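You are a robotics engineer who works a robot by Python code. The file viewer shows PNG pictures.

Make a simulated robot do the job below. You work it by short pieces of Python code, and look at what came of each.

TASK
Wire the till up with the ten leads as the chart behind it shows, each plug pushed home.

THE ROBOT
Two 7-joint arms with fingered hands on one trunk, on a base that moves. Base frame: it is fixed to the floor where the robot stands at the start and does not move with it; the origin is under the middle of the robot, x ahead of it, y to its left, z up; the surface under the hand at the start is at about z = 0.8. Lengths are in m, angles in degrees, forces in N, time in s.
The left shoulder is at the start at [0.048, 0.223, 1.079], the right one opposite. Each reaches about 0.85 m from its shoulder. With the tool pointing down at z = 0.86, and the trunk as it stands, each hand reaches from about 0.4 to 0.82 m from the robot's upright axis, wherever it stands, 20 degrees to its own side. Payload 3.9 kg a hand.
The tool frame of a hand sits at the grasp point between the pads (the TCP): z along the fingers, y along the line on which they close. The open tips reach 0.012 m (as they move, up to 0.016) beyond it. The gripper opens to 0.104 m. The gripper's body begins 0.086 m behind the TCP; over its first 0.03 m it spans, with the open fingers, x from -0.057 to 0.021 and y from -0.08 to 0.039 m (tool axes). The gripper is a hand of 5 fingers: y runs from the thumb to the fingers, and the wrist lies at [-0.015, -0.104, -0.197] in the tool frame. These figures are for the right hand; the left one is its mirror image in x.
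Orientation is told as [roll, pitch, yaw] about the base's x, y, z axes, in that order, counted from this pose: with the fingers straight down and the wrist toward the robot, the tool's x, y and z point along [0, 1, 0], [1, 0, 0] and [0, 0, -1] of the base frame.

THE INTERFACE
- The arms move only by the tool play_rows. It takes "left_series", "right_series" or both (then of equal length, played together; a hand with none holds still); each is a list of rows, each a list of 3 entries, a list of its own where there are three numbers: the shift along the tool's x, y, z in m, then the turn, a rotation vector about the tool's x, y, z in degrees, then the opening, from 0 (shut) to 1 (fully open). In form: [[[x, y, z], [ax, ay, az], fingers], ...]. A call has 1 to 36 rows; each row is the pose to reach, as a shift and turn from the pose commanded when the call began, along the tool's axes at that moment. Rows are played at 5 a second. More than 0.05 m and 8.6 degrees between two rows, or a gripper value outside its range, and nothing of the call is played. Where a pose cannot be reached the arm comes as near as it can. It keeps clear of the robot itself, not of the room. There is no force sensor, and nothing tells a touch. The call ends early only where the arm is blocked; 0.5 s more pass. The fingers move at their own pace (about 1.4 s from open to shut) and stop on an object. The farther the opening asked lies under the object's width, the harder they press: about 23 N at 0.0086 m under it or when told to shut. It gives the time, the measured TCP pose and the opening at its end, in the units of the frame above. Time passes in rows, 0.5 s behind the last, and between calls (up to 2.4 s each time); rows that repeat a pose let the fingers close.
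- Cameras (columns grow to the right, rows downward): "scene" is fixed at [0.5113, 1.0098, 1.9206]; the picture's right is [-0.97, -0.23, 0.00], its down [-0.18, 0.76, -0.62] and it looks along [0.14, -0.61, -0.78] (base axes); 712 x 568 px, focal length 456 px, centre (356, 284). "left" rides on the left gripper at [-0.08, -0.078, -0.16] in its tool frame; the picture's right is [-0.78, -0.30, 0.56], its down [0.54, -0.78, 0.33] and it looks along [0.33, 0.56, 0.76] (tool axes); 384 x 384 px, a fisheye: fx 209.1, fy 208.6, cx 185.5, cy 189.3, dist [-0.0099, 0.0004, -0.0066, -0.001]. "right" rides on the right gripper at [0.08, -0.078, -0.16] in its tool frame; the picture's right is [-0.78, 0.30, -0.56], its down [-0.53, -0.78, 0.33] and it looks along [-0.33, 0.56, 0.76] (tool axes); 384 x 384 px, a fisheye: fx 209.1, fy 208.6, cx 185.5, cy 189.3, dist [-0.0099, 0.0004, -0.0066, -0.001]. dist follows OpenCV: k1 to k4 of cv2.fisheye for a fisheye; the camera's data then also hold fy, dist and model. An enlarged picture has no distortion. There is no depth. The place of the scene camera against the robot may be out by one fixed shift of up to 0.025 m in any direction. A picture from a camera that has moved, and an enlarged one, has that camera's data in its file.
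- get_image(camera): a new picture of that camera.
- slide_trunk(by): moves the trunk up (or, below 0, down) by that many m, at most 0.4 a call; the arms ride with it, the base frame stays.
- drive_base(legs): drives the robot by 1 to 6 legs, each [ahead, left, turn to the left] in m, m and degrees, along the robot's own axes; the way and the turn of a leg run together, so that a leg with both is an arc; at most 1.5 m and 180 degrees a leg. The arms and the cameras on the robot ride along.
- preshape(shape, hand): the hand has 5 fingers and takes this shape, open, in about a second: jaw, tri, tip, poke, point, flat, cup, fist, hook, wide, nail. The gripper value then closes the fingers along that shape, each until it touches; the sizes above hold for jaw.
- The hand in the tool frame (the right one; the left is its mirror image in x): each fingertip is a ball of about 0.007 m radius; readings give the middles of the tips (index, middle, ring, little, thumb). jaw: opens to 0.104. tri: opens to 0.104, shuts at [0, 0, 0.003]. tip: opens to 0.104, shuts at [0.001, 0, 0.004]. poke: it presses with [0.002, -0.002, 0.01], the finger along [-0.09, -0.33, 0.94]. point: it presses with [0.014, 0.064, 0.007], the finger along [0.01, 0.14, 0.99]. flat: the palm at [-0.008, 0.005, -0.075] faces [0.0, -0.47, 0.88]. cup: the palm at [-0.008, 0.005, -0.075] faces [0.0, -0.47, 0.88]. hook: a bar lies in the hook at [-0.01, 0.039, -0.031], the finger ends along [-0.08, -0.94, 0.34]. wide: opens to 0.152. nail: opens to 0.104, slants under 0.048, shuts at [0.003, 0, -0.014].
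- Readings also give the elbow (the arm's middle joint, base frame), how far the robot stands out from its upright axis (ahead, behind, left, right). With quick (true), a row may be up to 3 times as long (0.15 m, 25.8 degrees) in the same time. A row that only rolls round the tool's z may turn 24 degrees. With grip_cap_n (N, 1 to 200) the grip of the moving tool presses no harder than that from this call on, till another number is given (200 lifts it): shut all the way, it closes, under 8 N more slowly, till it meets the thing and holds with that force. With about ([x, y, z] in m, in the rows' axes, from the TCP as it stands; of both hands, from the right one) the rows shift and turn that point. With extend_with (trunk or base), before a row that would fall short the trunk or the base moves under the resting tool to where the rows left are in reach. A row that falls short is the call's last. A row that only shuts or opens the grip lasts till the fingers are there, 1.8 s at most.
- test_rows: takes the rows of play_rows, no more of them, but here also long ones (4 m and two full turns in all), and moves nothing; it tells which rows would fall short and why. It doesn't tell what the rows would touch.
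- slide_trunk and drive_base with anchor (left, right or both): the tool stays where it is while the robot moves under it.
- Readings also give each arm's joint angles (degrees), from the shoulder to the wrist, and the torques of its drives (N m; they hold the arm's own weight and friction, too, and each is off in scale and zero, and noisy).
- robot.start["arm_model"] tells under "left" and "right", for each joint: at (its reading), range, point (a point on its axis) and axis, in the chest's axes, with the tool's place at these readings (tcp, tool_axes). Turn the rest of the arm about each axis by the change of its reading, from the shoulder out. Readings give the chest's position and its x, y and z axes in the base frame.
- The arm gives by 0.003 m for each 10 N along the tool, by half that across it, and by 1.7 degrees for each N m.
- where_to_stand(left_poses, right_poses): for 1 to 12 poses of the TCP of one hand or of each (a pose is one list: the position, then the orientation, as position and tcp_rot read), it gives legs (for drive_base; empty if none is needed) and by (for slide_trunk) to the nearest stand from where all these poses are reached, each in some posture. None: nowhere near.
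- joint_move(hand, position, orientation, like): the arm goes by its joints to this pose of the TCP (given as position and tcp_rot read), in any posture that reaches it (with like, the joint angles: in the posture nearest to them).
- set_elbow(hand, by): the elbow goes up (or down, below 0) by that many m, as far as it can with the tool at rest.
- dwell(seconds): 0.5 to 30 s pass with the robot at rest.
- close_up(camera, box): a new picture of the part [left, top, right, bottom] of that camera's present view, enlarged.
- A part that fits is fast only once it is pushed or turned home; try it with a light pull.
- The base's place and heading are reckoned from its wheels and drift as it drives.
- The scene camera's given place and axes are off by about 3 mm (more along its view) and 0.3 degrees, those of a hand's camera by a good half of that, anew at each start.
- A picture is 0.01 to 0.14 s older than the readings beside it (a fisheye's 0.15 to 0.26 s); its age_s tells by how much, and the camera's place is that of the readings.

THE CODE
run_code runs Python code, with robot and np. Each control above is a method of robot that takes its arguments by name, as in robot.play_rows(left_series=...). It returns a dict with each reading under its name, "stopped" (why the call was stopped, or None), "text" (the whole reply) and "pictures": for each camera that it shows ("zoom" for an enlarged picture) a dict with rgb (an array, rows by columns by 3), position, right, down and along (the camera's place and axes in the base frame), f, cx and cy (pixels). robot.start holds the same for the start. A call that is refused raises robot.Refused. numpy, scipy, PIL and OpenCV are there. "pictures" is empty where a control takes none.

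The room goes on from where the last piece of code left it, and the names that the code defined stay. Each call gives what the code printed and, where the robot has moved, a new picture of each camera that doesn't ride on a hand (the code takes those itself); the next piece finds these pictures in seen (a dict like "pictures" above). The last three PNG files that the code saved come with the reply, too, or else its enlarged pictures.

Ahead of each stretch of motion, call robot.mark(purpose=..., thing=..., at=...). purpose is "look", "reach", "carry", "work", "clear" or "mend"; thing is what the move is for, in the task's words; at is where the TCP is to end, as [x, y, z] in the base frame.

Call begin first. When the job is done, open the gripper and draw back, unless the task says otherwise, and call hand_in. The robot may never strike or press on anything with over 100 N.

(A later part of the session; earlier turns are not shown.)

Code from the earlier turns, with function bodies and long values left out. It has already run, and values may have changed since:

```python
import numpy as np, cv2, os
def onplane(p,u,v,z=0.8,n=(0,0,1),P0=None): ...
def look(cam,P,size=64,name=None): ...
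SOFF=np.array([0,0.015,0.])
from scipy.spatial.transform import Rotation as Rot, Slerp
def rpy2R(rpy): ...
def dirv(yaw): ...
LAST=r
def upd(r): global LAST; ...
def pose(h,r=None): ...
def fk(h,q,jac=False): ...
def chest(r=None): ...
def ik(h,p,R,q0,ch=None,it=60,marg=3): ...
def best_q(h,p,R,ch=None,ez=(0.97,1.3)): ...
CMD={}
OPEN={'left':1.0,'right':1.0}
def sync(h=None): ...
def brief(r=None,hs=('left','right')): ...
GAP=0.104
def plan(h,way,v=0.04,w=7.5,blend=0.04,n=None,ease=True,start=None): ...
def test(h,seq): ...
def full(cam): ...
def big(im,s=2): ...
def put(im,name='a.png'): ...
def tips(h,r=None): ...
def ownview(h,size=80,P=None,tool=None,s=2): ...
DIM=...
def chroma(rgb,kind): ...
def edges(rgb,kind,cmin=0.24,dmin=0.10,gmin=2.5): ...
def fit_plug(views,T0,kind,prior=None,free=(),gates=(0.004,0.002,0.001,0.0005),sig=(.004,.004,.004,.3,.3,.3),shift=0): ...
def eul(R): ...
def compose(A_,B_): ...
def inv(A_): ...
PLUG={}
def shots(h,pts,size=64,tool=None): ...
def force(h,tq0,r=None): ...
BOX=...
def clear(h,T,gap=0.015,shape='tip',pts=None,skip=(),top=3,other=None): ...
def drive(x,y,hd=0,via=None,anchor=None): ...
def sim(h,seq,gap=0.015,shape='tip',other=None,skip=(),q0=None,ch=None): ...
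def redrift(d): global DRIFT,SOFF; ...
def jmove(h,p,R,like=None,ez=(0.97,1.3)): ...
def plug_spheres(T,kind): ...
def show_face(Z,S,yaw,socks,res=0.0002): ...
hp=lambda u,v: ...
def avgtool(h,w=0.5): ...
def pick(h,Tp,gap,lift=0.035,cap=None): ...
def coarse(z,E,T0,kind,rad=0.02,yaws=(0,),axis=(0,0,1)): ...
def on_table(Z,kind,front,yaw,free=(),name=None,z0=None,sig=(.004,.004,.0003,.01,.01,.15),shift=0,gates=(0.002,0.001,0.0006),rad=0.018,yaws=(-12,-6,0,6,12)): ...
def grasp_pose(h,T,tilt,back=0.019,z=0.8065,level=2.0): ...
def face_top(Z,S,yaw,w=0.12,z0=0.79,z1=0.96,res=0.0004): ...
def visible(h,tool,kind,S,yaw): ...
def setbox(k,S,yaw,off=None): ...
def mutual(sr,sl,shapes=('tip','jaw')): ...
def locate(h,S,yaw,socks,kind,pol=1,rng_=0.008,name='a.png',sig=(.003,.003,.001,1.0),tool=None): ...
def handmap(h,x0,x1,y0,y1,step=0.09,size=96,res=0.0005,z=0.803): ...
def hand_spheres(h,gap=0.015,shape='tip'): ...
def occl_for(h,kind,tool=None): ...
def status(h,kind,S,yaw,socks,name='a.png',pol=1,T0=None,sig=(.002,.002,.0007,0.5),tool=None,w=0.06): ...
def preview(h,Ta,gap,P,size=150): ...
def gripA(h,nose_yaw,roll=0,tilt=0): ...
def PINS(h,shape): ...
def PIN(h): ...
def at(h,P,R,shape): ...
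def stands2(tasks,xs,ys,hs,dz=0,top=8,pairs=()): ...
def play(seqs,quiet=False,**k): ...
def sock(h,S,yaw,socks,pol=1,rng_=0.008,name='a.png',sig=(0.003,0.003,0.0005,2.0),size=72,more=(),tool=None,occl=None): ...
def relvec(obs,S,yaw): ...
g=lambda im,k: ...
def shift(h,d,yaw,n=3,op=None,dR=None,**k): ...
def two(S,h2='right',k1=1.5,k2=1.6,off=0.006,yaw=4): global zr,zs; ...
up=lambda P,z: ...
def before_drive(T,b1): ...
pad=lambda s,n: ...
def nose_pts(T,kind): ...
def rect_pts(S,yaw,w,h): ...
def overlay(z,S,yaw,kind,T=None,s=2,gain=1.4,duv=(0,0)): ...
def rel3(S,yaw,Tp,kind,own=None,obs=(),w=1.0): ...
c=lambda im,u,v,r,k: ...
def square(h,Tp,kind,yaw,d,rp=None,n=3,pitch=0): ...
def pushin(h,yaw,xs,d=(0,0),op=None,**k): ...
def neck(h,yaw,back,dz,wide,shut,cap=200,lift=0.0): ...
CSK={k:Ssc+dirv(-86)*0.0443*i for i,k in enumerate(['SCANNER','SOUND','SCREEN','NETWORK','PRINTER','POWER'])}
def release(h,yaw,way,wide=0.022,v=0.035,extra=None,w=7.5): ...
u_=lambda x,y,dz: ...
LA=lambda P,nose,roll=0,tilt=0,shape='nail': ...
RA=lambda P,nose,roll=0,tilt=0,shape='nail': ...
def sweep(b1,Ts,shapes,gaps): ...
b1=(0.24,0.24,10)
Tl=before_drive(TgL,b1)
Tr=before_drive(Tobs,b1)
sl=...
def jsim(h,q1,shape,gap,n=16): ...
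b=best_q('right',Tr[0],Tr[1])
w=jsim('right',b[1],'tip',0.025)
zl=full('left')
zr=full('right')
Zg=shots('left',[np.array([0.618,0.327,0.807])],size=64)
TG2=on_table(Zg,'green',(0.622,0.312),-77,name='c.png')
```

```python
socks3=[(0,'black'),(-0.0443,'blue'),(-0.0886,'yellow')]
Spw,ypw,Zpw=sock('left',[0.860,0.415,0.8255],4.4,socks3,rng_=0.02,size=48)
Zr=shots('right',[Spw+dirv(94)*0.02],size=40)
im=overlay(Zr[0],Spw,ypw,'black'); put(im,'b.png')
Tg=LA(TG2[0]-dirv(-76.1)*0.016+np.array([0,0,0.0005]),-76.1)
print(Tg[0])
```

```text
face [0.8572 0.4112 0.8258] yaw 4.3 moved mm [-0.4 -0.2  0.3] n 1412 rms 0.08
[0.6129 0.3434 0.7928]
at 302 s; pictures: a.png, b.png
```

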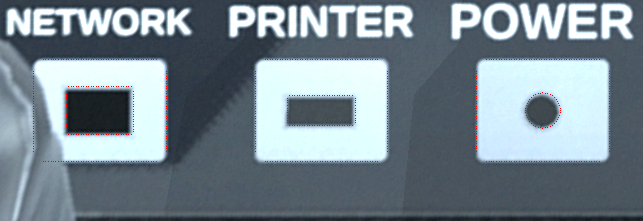

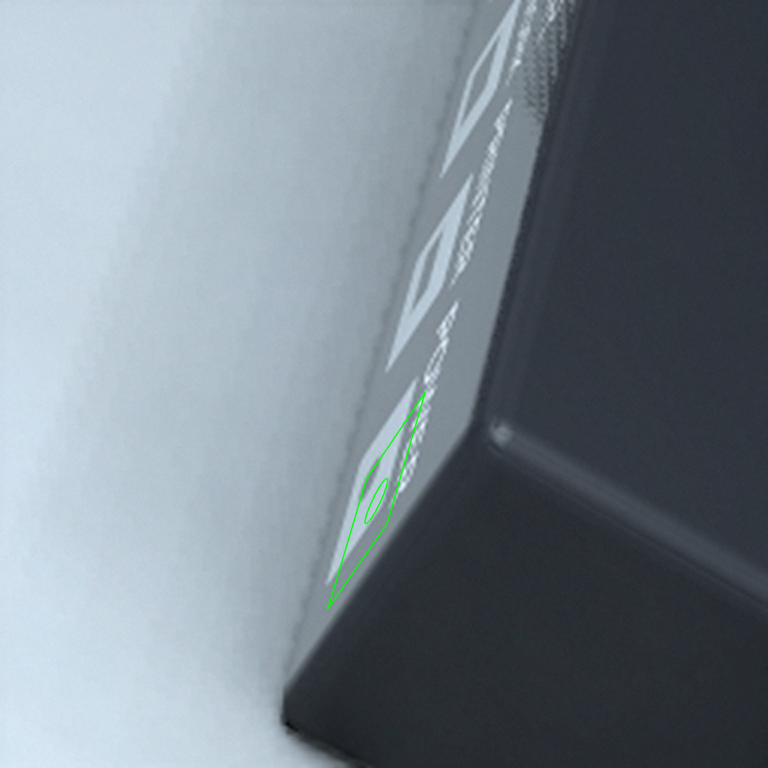

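```python
redrift((-0.009,0.010))
def setcomp(Spw,yaw=4.3):
    global CSK
    CSK={k:Spw+dirv(yaw+90)*0.0443*i for i,k in enumerate(['POWER','PRINTER','NETWORK','SCREEN','SOUND','SCANNER'])}
    BOX['comp']=(tuple((CSK['SCANNER']+dirv(yaw+90)*0.028)[:2]),yaw,0.192,0.278,0.8,0.870)
setcomp(Spw)
def plugbox(name,S,yaw,kind):
    d=DIM[kind]; BOX['pl_'+name]=(tuple((S-dirv(yaw)*0.036+dirv(yaw+90)*d['w'])[:2]),yaw,0.036,2*d['w'],S[2]-d['h'],S[2]+d['h'])
Zk=shots('left',[np.array([0.66,0.385,0.826])],size=64)
Tk=on_table(Zk,'green',(0.674,0.39),9.5,z0=0.8255,name='a.png')
ysp=eul(Tk[1])[2]; Ssp=Tk[0].copy()
BOX['speaker']=(tuple((Ssp+dirv(ysp+90)*0.0395)[:2]),ysp,0.068,0.079,0.8,0.894); plugbox('spk',Ssp,ysp,'green')
print(clear('left',Tg,0.021,'nail',top=4))
```

```text
drift now [-0.0088  0.004   0.    ]
green front [0.6749 0.3822 0.831 ] rpy [ 0.1 -0.2  8.1] (340, 0.19, array([], dtype=float64)) {}
[(-2.3, 'pl_spk', 'ring'), (-0.5, 'table', 'index'), (16.8, 'speaker', 'index'), (96.2, 'cash', 'cam')]
at 304 s; pictures: a.png
```

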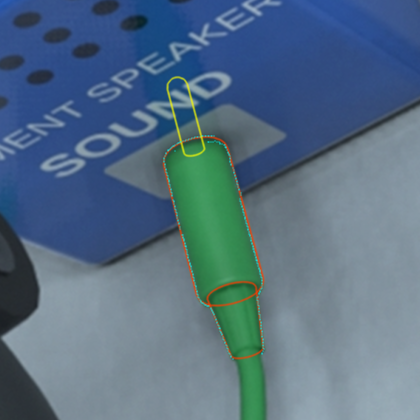

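```python
Tk=on_table(Zk,'green',(0.678,0.385),8.1,z0=0.82)
ysp=eul(Tk[1])[2]; Ssp=Tk[0].copy()
BOX['speaker']=(tuple((Ssp+dirv(ysp+90)*0.0395)[:2]),ysp,0.068,0.079,0.8,0.894); plugbox('spk',Ssp,ysp,'green')
for back in (0.016,0.013):
  for tilt in (0,-4):
    Tg=LA(TG2[0]-dirv(-76.1)*back+np.array([0,0,0.0005]),-76.1,0,tilt); print(back,tilt,clear('left',Tg,0.021,'nail',top=3))
```

```text
green front [0.6766 0.3853 0.8255] rpy [ 0.  -0.2  8. ] (326, 0.14, array([], dtype=float64)) {}
0.016 0 [(-0.5, 'table', 'index'), (-0.0, 'pl_spk', 'ring'), (18.9, 'speaker', 'index')]
0.016 -4 [(-0.5, 'table', 'index'), (0.4, 'pl_spk', 'ring'), (18.7, 'speaker', 'index')]
0.013 0 [(-0.5, 'table', 'index'), (-0.3, 'pl_spk', 'ring'), (18.6, 'speaker', 'index')]
0.013 -4 [(-0.5, 'table', 'index'), (0.4, 'pl_spk', 'ring'), (18.5, 'speaker', 'index')]
at 304 s; pictures: none, as the robot has not moved
```

```python
Tg=LA(TG2[0]-dirv(-76.1)*0.016+np.array([0,0,0.0005]),-76.1)
o_=0.021/GAP; p,R=CMD['left']
s=plan('left',[(p+np.array([-0.008,0.003,-0.01]),R,0.55,0.01),(Tg[0]+np.array([-0.003,0,0.06]),Tg[1],o_,0.02),(Tg[0]+np.array([0,0,0.022]),Tg[1],o_)],v=0.022,n=8)
sim('left',s,gap=None,shape='nail'); print([round(x[2],2) for x in s])
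play({'left':s})
```

```text
left rows 9 clear (14.7, 'pl_spk', 'middle', 8) margin 11 ikerr 0.0001 q [ 102.   21. -109.  131.   48.  -90.  117.]
[np.float64(0.94), np.float64(0.81), np.float64(0.65), np.float64(0.49), np.float64(0.34), np.float64(0.23), np.float64(0.2), np.float64(0.2), np.float64(0.2)]
left [0.6131 0.3428 0.8156] [0.0, -0.1, 13.9] gap 0.0215 q [ 101   21 -108  130   48  -91  117] elb [0.53 0.62 1.1 ] err mm [ 0.2 -0.6  0.8] deg 0.1
at 309 s; pictures: scene
```

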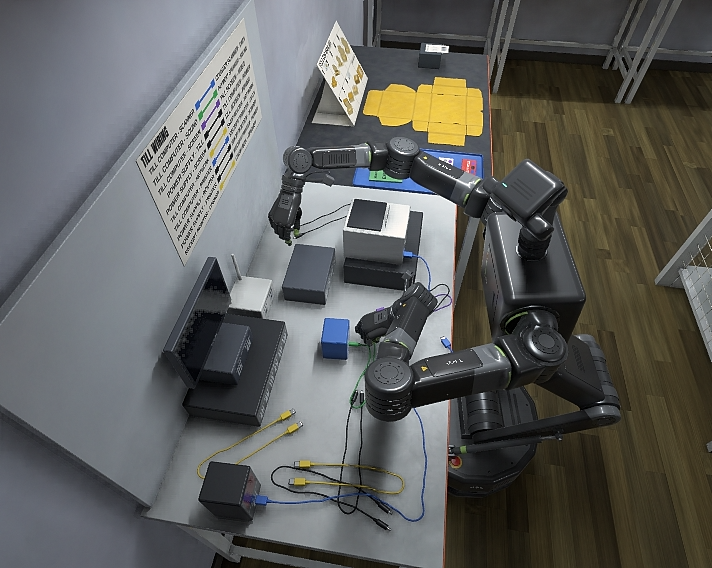

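```python
Zg=shots('left',[TG2[0]-dirv(-76.1)*0.012],size=72,tool=pose('left'))
TG2=on_table(Zg,'green',TG2[0][:2],-76.1,name='a.png')
zl=shots('left',[np.array([0.625,0.35,0.81])],size=150,tool=pose('left'))[0]; put(big(zl['rgb'],2),'b.png')
print(LAST['left_fingertips'])
```

```text
green front [0.6171 0.3252 0.807 ] rpy [  0.1   0.3 -75.9] (365, 0.14, array([], dtype=float64)) {}
[[-0.0025, 0.0149, -0.0154], [0.0095, -0.0037, -0.0472], [0.0243, -0.0066, -0.0552], [0.0355, -0.0078, -0.0622], [-0.0019, -0.0194, -0.0161]]
at 309 s; pictures: a.png, b.png
```

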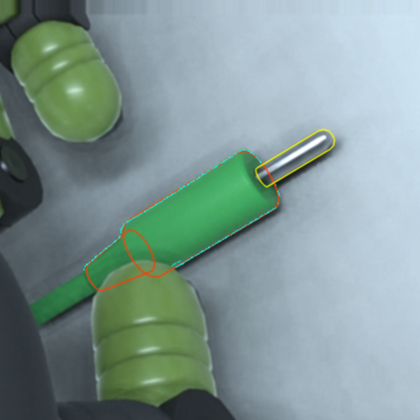

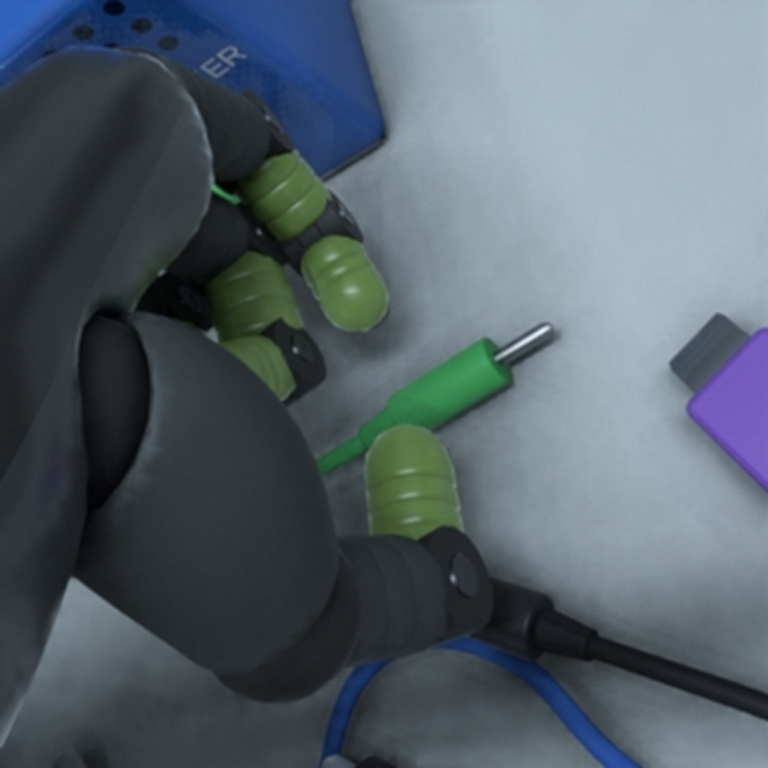

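```python
TPICK={}
def nailpick(h,T,back=0.016,tilt=0,roll=0,wide=0.021,z=0.8072,thing='plug',to=None):
    yaw=eul(T[1])[2]; P=T[0]-dirv(yaw)*back; P[2]=z
    Tg=at(h,P,gripA(h,yaw,roll,tilt),'nail'); tq0=np.array(LAST[h+'_joint torques'])
    play({h:plan(h,[(Tg[0],Tg[1],wide/GAP)],n=4)},quiet=True)
    print('down: force',force(h,tq0),'tips z',np.round(tips(h)[[0,4],2],4),'lag',np.round((pose(h)[0]-Tg[0])*1000,1))
    p,R=CMD[h]; robot.mark(purpose='carry',thing=thing,at=[float(x) for x in (p if to is None else to)])
    play({h:[(p,R,0.0)]},grip_cap_n=5,quiet=True); TPICK[h]=(pose(h),T)
    u=lambda d:(p+np.array([0,0,d]),R,0.0)
    play({h:[u(0.008),u(0.016)]},quiet=True); g1=LAST[h+'_finger_gap']
    play({h:[u(0.020),u(0.022)]},grip_cap_n=12,quiet=True)
    print('gap',g1,LAST[h+'_finger_gap'],LAST[h+'_fingertips'][0],LAST[h+'_fingertips'][4])
    PLUG[h]=compose(inv(TPICK[h][0]),T)
nailpick('left',TG2,thing='green lead free plug to the computer SOUND socket',to=CSK['SOUND']-dirv(4)*0.02)
```

```text
down: force [ -1.4   0.4 -13.4] tips z [0.8117 0.8131] lag [ 1.2 -0.7  6.2]
gap 0.0058 0.0044 [-0.0041, 0.0078, -0.0132] [-0.0028, -0.0123, -0.0163]
at 313 s; pictures: scene
```

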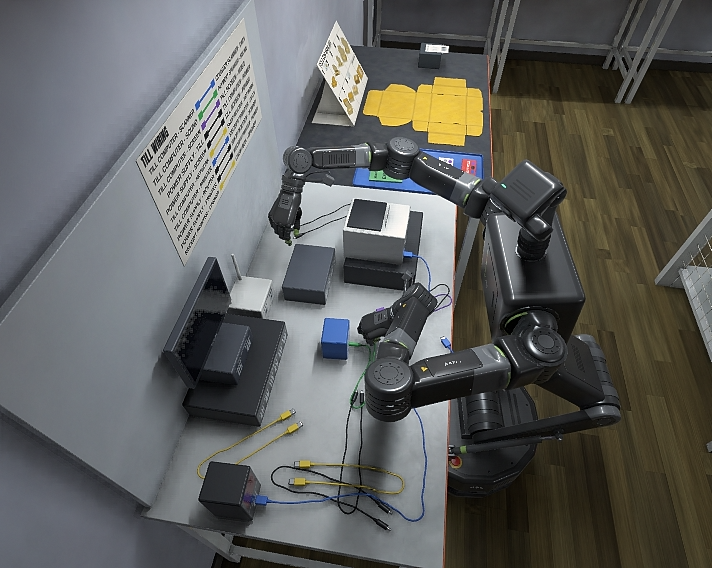

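```python
def inhandA(h,kind,name='a.png',sp=0.02):
    """round plug in the nails: fit with the pitch kept near the one at the pick"""
    zo=ownview(h,size=70); T0=PLUG[h]; tool=CMD[h]
    ft=np.array(LAST[h+'_fingertips']); pin=(ft[0]+ft[4])/2
    Tb=compose(tool,T0)
    T=on_table([zo],kind,Tb[0][:2],eul(Tb[1])[2],z0=Tb[0][2]-DIM[kind]['h'],name=name,sig=(0.002,0.002,0.001,0.01,sp,0.1),rad=0.006,yaws=(-6,0,6))
    PLUG[h]=compose(inv(tool),T); print('pinch in plug frame',np.round(PLUG[h][1].T@(pin-PLUG[h][0])*1000,1))
    return T
T_=inhandA('left','green')
zs=look('scene',np.array([0.62,0.45,0.81]),120); put(g(zs['rgb'],1.2),'b.png')
```

```text
green front [0.6138 0.3256 0.8285] rpy [  0.1   0.2 -79.5] (434, 0.22, array([], dtype=float64)) {}
pinch in plug frame [-14.4   0.9   0.7]
at 314 s; pictures: a.png, b.png
```

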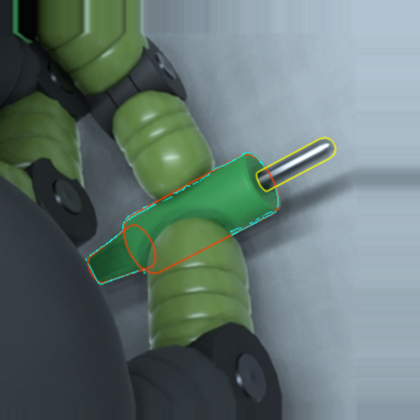

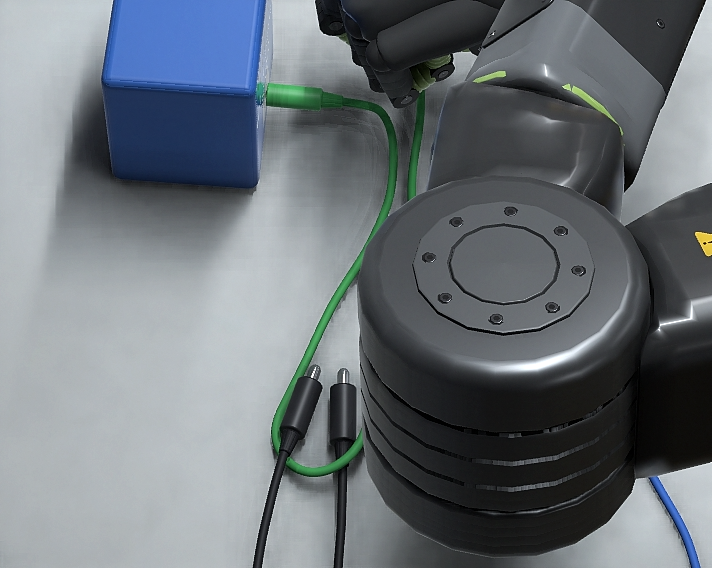

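```python
p,R=CMD['left']
s=plan('left',[(np.array([0.615,0.29,0.86]),R,0.0,0.03),(np.array([0.62,0.215,0.93]),R,0.0)],v=0.022)
sim('left',s,gap=0.008,shape='nail'); t_=test('left',s); print(t_)
if 'every' in t_: play({'left':s})
```

```text
left rows 10 clear (21.7, 'pl_spk', 'ring', 0) margin 14 ikerr 0.0001 q [ 111.   -0.  -90.  114.   69. -101.  115.]
every row is in reach
left fingertips at the last pose, as now bent (base frame): [[0.629, 0.213, 0.943], [0.615, 0.222, 0.988], [0.61, 0.238, 0.995], [0.606, 0.25, 1.0], [0.609, 0.209, 0.946]]
left [0.6205 0.2148 0.929 ] [0.0, -0.1, 13.8] gap 0.0043 q [ 111   -1  -90  114   69 -101  115] elb [0.56 0.5  1.16] err mm [ 0.5 -0.2 -1. ] deg 0.3
at 316 s; pictures: scene
```

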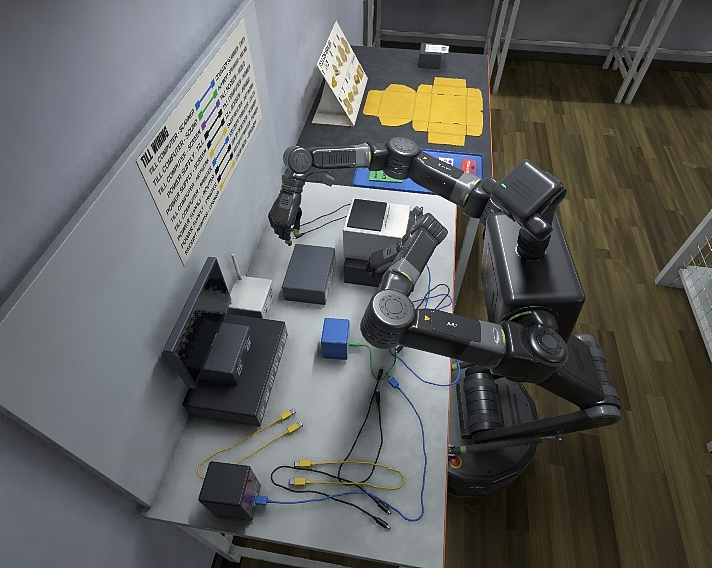

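```python
print(LAST['left_finger_gap'])
zr=shots('right',[np.array([0.61,0.44,0.82])],size=90,tool=pose('right'))[0]; put(g(big(zr['rgb'],2),1.2),'a.png')
zs=look('scene',np.array([0.62,0.45,0.81]),120); put(g(zs['rgb'],1.2),'b.png')
T_=inhandA('left','green',name='c.png',sp=0.1)
```

```text
0.0043
green front [0.6206 0.1967 0.9433] rpy [  0.1   1.4 -79. ] (388, 0.19, array([], dtype=float64)) {}
pinch in plug frame [-15.    1.1   0.9]
at 316 s; pictures: a.png, b.png, c.png
```

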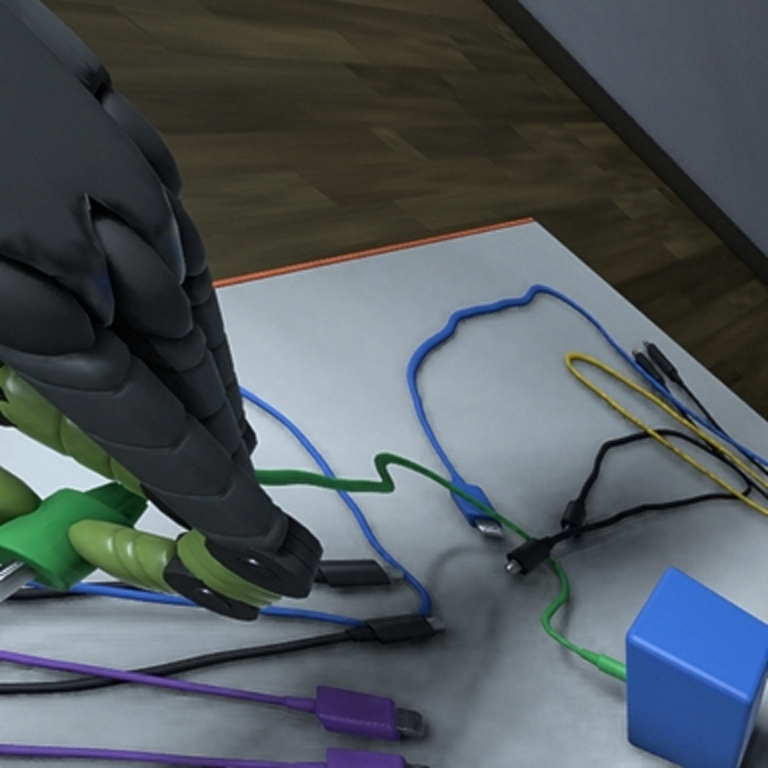

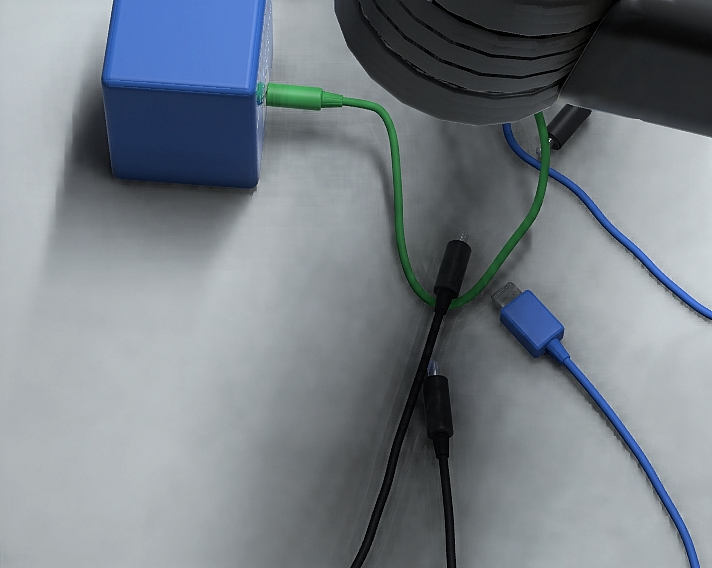

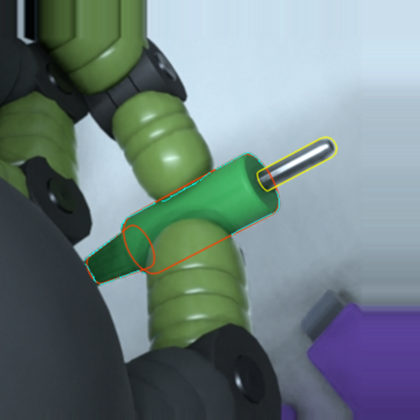

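```python
Tp_=LA([0.675,0.265,0.8085],-62)
print(clear('left',Tp_,0.021,'nail',top=3))
s=plan('left',[(Tp_[0]+np.array([-0.01,-0.012,0.035]),Tp_[1],0.0,0.02),(Tp_[0]+np.array([0,0,0.006]),Tp_[1],0.0)],v=0.022)+[(Tp_[0],Tp_[1],0.0)]
sim('left',s,gap=0.008,shape='nail'); t_=test('left',s); print(t_)
robot.mark(purpose='mend',thing='green lead, hooked on a black plug',at=[float(x) for x in Tp_[0]])
if 'every' in t_: play({'left':s})
```

```text
[(0.5, 'table', 'index'), (4.1, 'printer', 'cam'), (18.5, 'speaker', 'palm')]
left rows 10 clear (-9.9, 'printer', 'cam', 4) margin 14 ikerr 0.0002 q [  99.    3. -107.  106.   55.  -94.  124.]
every row is in reach
left fingertips at the last pose, as now bent (base frame): [[0.684, 0.268, 0.807], [0.669, 0.274, 0.853], [0.659, 0.288, 0.859], [0.653, 0.298, 0.864], [0.665, 0.26, 0.81]]
left [0.6745 0.2688 0.7944] [0.1, 0.2, 28.0] gap 0.0043 q [  99    2 -107  106   55  -94  124] elb [0.56 0.52 1.08] err mm [0.  0.7 0.6] deg 0.2
at 318 s; pictures: scene
```

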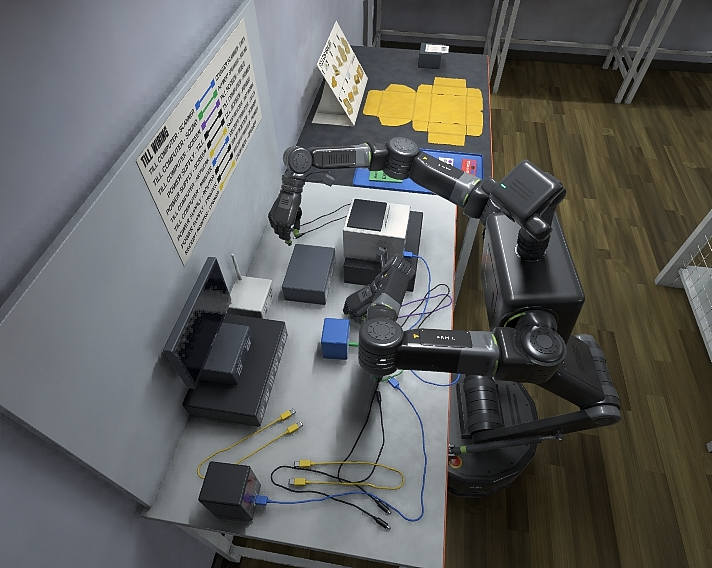

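```python
zs=look('scene',np.array([0.60,0.47,0.81]),90); put(g(zs['rgb'],1.3),'b.png')
zl=full('left'); put(big(zl['rgb'],2),'a.png')
zr=shots('right',[np.array([0.60,0.46,0.81])],size=64,tool=pose('right'))[0]; put(g(big(zr['rgb'],2),1.2),'c.png')
```

```text
at 318 s; pictures: b.png, a.png, c.png
```

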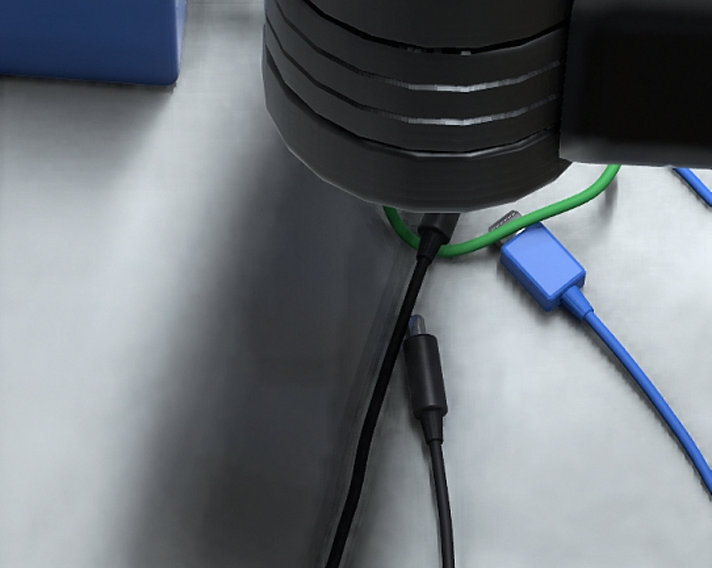

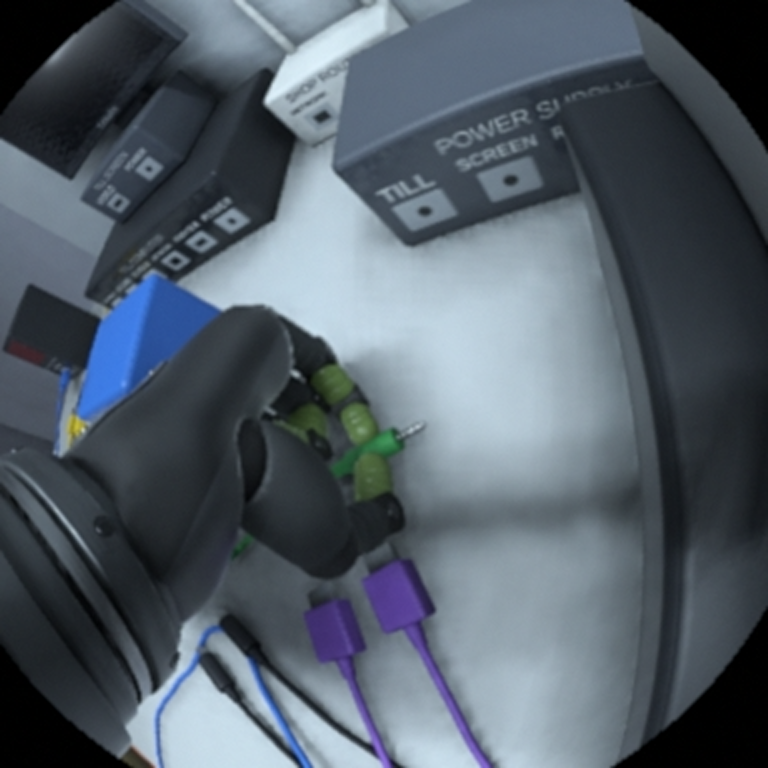

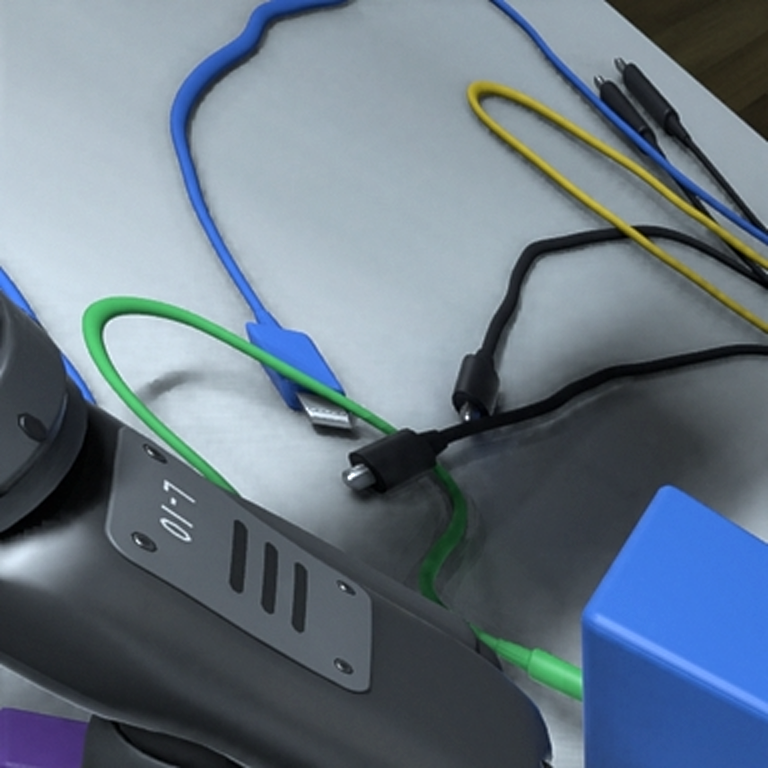

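```python
def safe(h,s,gap=None,shape=None,skip=(),minc=3,other=None):
    shape=shape or LAST[h+'_shape']; q=np.array(LAST[h+'_joint angles']); w=(1e9,)
    for i,(p,R,o) in enumerate(s):
        r_=ik(h,p,R,q); q=r_[0]
        c_=clear(h,(p,R),(o*GAP if gap is None else gap),shape,pts=r_[2] if len(r_)>2 else None,skip=skip,top=1,other=other)[0]+(i,)
        if c_<w: w=c_
    t_=test(h,s[:36]); ok='every row' in t_ and w[0]>=minc
    print(h,len(s),'rows; clear',w,'q',np.round(q),'OK' if ok else 'NOT OK '+t_[:300]); return ok
print(len(ik('left',*CMD['left'],np.array(LAST['left_joint angles']))))
p,R=CMD['left']
s=[(p,R,0.021/GAP),(p+np.array([0,0.001,0.008]),R,0.021/GAP)]
Tq=LA([0.59,0.46,0.90],-100)
s+=plan('left',[(p+np.array([-0.01,0.02,0.07]),R,0.021/GAP,0.03),(np.array([0.60,0.38,0.90]),rpy2R([0,0,10]),0.024/GAP,0.04),(Tq[0],Tq[1],0.024/GAP)],start=s[-1],v=0.03)
robot.mark(purpose='reach',thing='black lead plug for the computer',at=[0.585,0.47,0.81])
if safe('left',s,skip=('table',)): play({'left':s},grip_cap_n=200)
zs=look('scene',np.array([0.66,0.05,0.95]),110); put(g(zs['rgb'],1.0),'a.png')
```

```text
3
left 13 rows; clear (4.1, 'printer', 'cam', 0) q [ 112.   61. -104.  141.   59.  -66.   67.] OK
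left [0.5929 0.4622 0.8847] [0.0, 0.1, -10.2] gap 0.0237 q [ 110   60 -104  140   58  -66   67] elb [0.36 0.77 1.12] err mm [ 1.4 -0.6 -0.6] deg 0.2
at 322 s; pictures: scene, a.png
```

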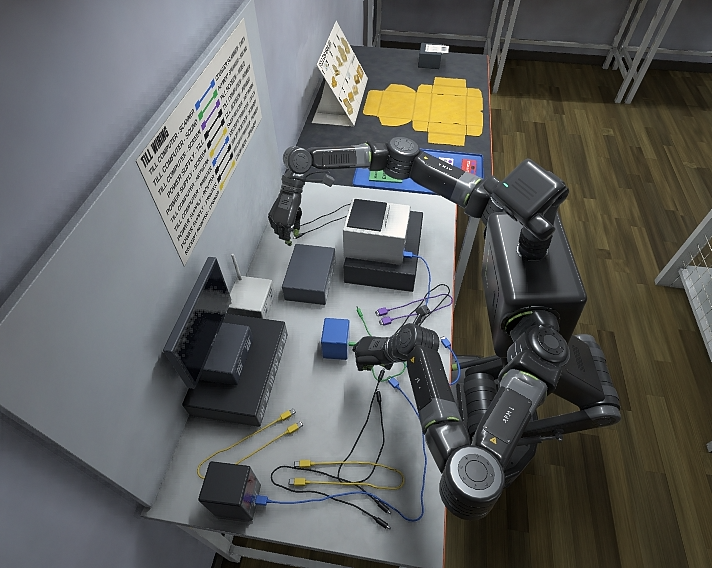

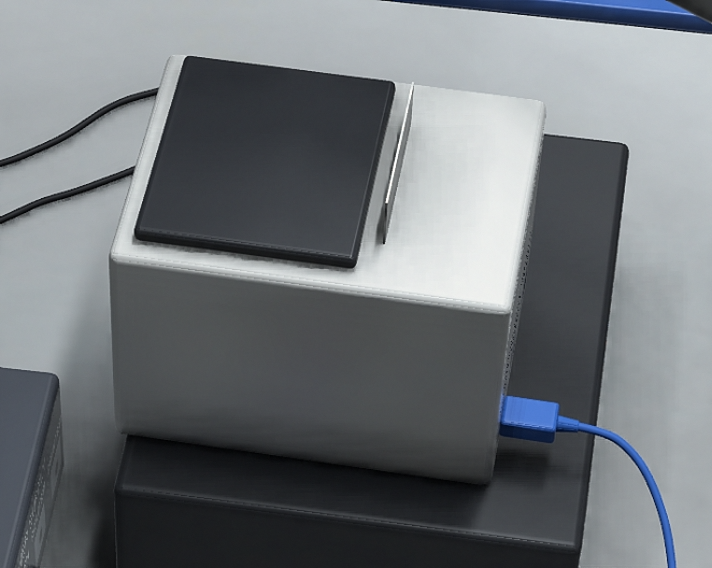

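```python
sync('right')
PA=np.array([0.575,0.465,0.82])
zl=shots('left',[PA],size=72,tool=pose('left'))[0]; put(g(big(zl['rgb'],2),1.3),'a.png')
zs=look('scene',PA-SOFF,40); put(g(zs['rgb'],1.5),'b.png')
zr=shots('right',[PA],size=32)[0]; put(g(big(zr['rgb'],2),1.3),'c.png')
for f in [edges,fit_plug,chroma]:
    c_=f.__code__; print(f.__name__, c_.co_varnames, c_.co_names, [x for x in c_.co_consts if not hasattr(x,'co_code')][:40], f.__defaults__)
```

```text
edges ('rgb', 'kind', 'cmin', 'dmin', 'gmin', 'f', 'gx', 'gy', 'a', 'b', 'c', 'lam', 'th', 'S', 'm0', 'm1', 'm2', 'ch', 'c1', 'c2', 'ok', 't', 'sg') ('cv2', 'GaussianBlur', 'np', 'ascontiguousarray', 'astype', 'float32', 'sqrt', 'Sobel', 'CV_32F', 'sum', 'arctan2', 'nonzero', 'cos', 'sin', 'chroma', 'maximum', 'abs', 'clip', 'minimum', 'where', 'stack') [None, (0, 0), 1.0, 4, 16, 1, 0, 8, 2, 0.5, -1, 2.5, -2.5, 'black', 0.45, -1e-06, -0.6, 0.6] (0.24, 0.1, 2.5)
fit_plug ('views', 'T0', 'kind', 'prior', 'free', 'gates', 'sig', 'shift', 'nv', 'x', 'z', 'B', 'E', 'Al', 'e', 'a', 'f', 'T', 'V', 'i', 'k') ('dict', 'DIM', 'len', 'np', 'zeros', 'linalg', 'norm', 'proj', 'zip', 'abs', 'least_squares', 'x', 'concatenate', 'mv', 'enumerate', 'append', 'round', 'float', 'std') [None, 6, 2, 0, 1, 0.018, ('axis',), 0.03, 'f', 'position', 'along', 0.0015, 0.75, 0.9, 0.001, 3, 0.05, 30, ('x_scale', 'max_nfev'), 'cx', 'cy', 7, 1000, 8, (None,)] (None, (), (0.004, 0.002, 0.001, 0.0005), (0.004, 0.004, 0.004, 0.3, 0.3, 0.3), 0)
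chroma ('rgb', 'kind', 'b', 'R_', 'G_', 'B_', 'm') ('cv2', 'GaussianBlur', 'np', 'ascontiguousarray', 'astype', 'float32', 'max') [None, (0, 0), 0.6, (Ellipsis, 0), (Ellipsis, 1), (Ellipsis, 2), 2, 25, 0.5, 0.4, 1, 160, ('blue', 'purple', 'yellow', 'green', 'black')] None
at 322 s; pictures: a.png, b.png, c.png
```

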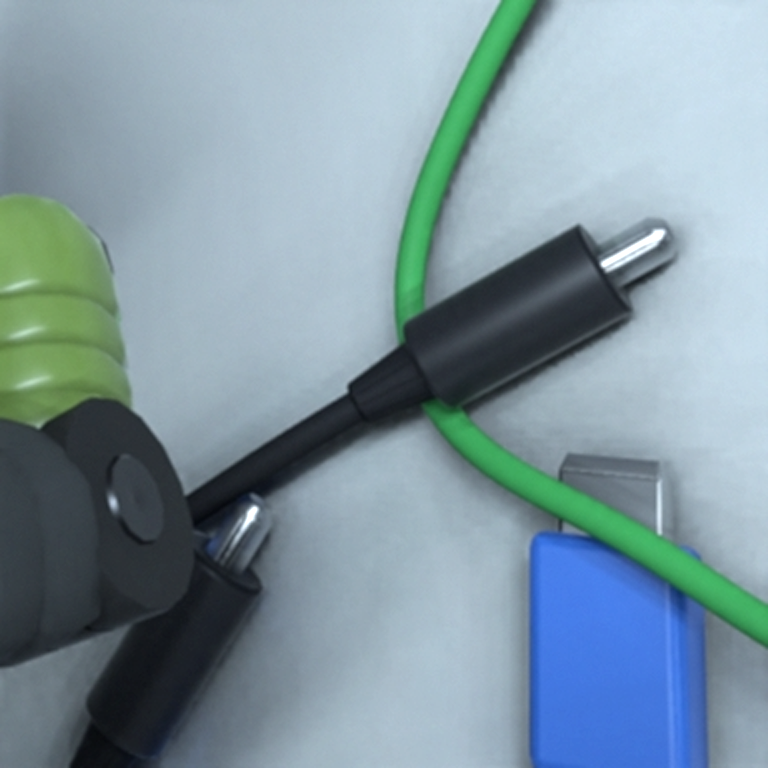

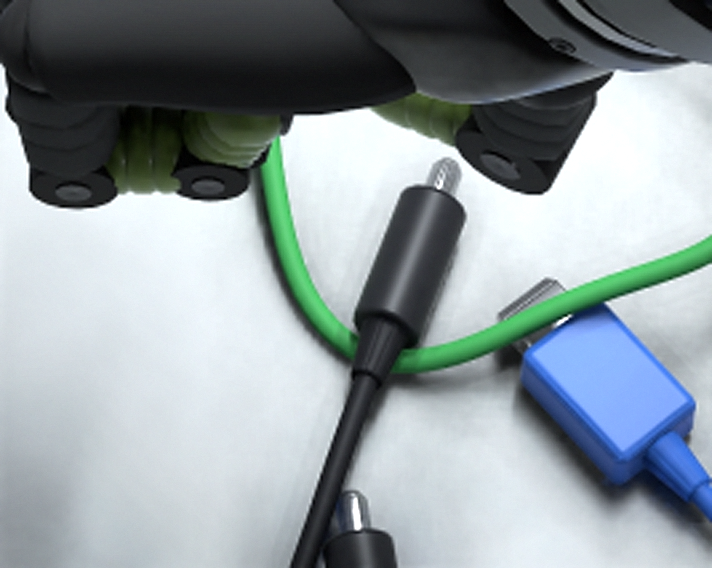

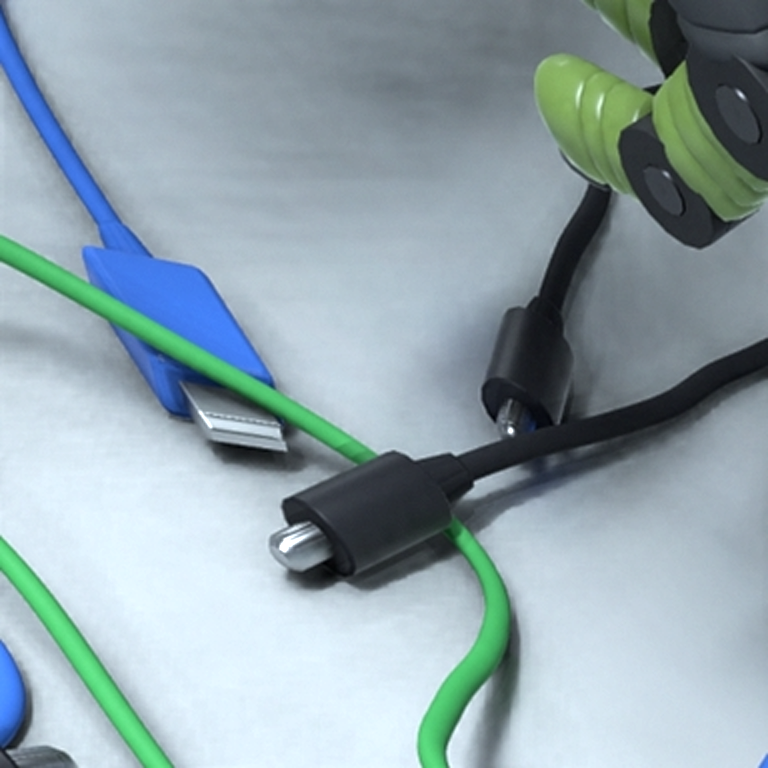

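```python
Pf_=onplane(zl,607/2,270/2,0.8075); Pr_=onplane(zl,428/2,365/2,0.811); print(Pf_,Pr_,np.linalg.norm(Pf_-Pr_))
yw=np.degrees(np.arctan2(*(Pf_-Pr_)[[1,0]]))
TA=on_table([zl],'black',Pf_[:2],yw,name='a.png',sig=(0.004,0.004,0.0005,0.01,0.15,0.15),rad=0.006)
Tr_=on_table([zr],'black',Pf_[:2],yw,name='b.png',sig=(0.004,0.004,0.0005,0.01,0.15,0.15),rad=0.012)
```

```text
[0.5677 0.4357 0.8075] [0.571  0.4606 0.811 ] 0.025368244346637484
black front [0.5673 0.4365 0.8079] rpy [  0.5  18.1 -94.1] (347, 0.31, array([], dtype=float64)) {}
black front [0.5679 0.4313 0.8075] rpy [ -0.2   3.7 -95.9] (139, 0.19, array([], dtype=float64)) {}
at 322 s; pictures: a.png, b.png
```

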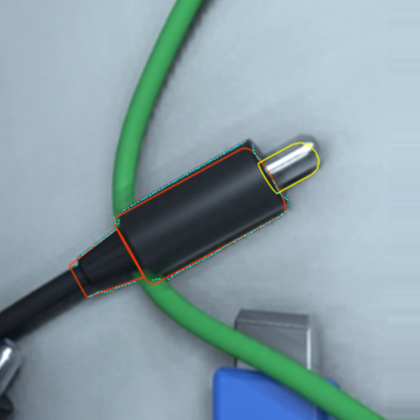

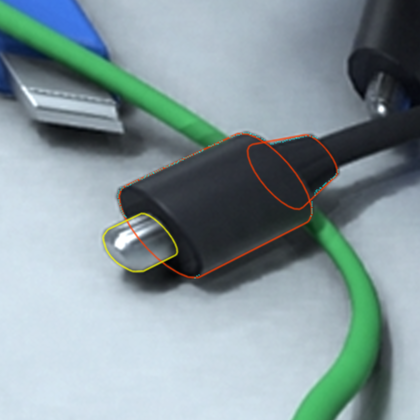

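```python
try:
    TA=on_table([zl],'black',Pf_[:2],yw,name='a.png',free=('w','r1','r2'),sig=(0.004,0.004,0.0005,0.01,0.03,0.15),rad=0.006,z0=0.803)
    Tr_=on_table([zr],'black',Pf_[:2],yw,name='b.png',free=('w','r1','r2'),sig=(0.004,0.004,0.0005,0.01,0.15,0.15),rad=0.012,z0=0.803)
except Exception as e: print(repr(e))
print(DIM['black'])
```

```text
black front [0.5674 0.4359 0.809 ] rpy [ -0.    0.2 -97.8] (346, 0.2, array([], dtype=float64)) {'w': 6.42, 'r1': 4.67, 'r2': 3.42}
black front [0.5698 0.4292 0.809 ] rpy [ -0.2   4.3 -95.1] (181, 0.21, array([], dtype=float64)) {'w': 6.44, 'r1': 3.9, 'r2': 2.65}
{'L': 0.026, 'w': 0.006, 'h': 0.006, 'r': 0.0012, 'Lr': 0.01, 'r1': 0.0043, 'r2': 0.0028, 'Ln': 0.009, 'wn': 0.00275, 'hn': 0.00275, 'round': True}
at 322 s; pictures: a.png, b.png
```

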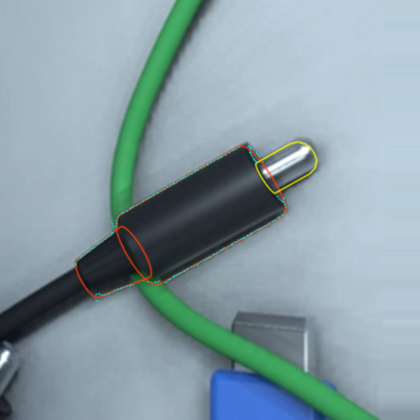

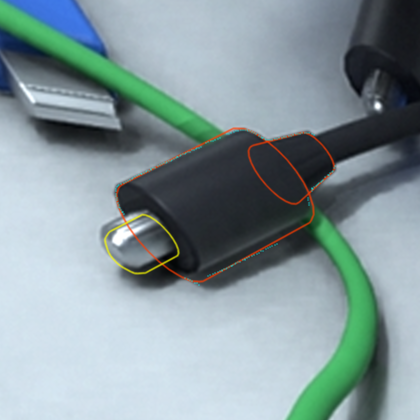

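```python
DIM['black'].update(w=0.0064,h=0.0064,r1=0.0044,r2=0.003,Ln=0.0095,wn=0.0029,hn=0.0029)
TA=(np.array([0.5674,0.436,0.8085]),Rot.from_euler('xyz',[0,4,-96.5],degrees=True).as_matrix())
Tg=LA(TA[0]-dirv(-96.5)*0.014,-96.5,roll=5)
s=plan('left',[(Tg[0]+np.array([0,0,0.025]),Tg[1],0.022/GAP)],n=5)
if safe('left',s): play({'left':s})
```

```text
left 5 rows; clear (23.9, 'table', 'index', 4) q [ 101.   56. -109.  141.   47.  -69.   77.] OK
left [0.5699 0.4526 0.8182] [-0.1, 5.0, -6.6] gap 0.0216 q [ 103   55 -110  142   48  -69   78] elb [0.39 0.76 1.09] err mm [ 0.9 -0.3 -0.6] deg 0.1
at 324 s; pictures: scene
```

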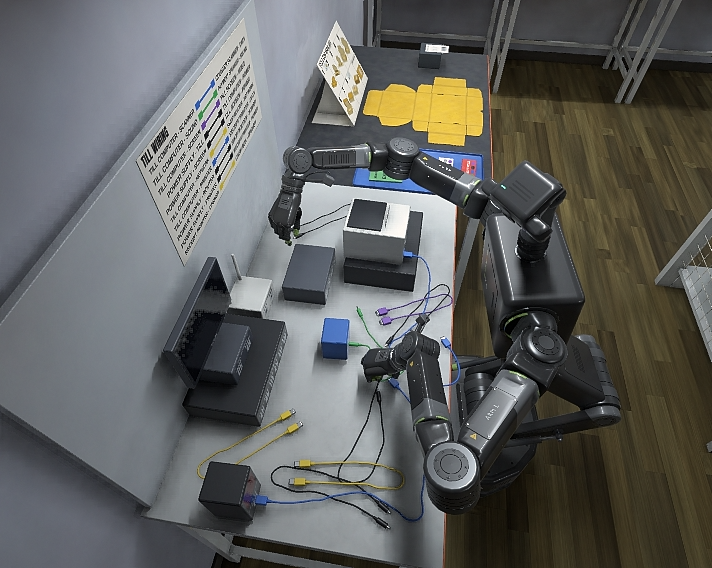

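```python
Zg=shots('left',[TA[0]-dirv(-96.5)*0.012],size=72,tool=pose('left'))
TA=on_table(Zg,'black',TA[0][:2],-96.5,name='a.png',sig=(0.004,0.004,0.0005,0.01,0.08,0.15),rad=0.006,z0=0.802)
zs=look('scene',TA[0]-SOFF,40); put(g(zs['rgb'],1.5),'b.png')
```

```text
black front [0.5672 0.4353 0.8089] rpy [  0.1   8.2 -95.8] (352, 0.18, array([], dtype=float64)) {}
at 324 s; pictures: a.png, b.png
```

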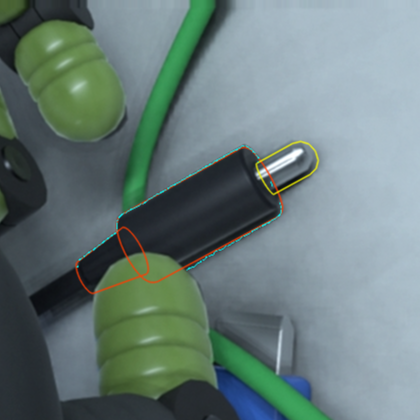

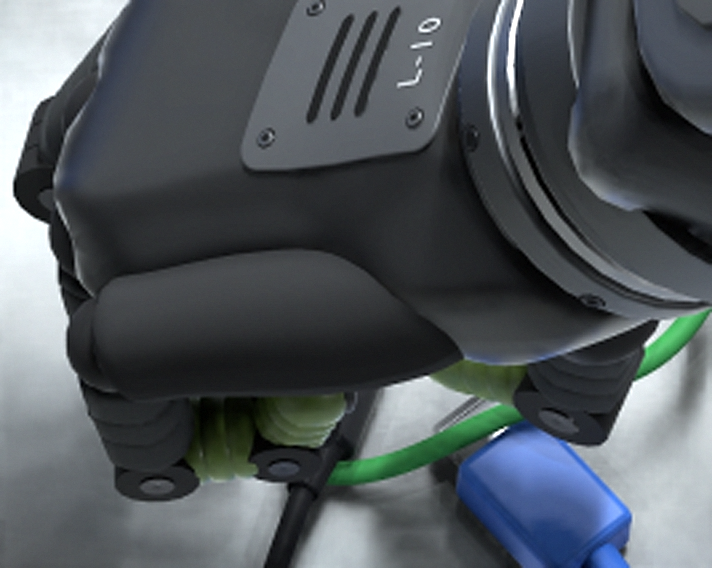

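```python
nailpick('left',TA,back=0.014,roll=5,wide=0.020,z=0.8092,thing='black lead plug to the computer POWER socket',to=CSK['POWER']-dirv(4)*0.02)
```

```text
down: force [-2.3  0.8 -8. ] tips z [0.8096 0.8145] lag [ 1.8 -0.3  3.3]
gap 0.0055 0.0055 [-0.0032, 0.0091, -0.0135] [-0.0026, -0.0127, -0.0152]
at 328 s; pictures: scene
```

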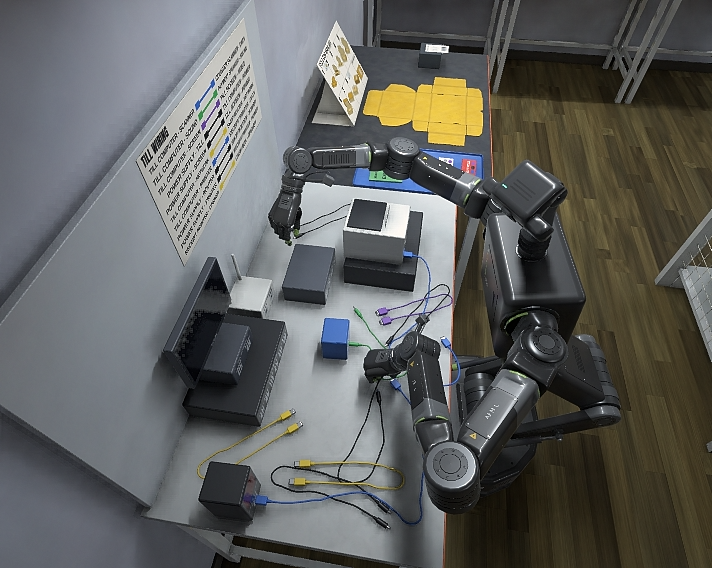

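```python
T_=inhandA('left','black',sp=0.1)
zr=shots('right',[T_[0]+np.array([0,0.015,0])],size=32)[0]; put(g(big(zr['rgb'],2),1.3),'c.png')
zl=full('left'); put(big(zl['rgb'],2),'b.png')
```

```text
black front [0.5629 0.4377 0.8277] rpy [   0.    -3.5 -103.2] (320, 0.25, array([], dtype=float64)) {}
pinch in plug frame [-12.3   2.    3.9]
at 328 s; pictures: a.png, c.png, b.png
```

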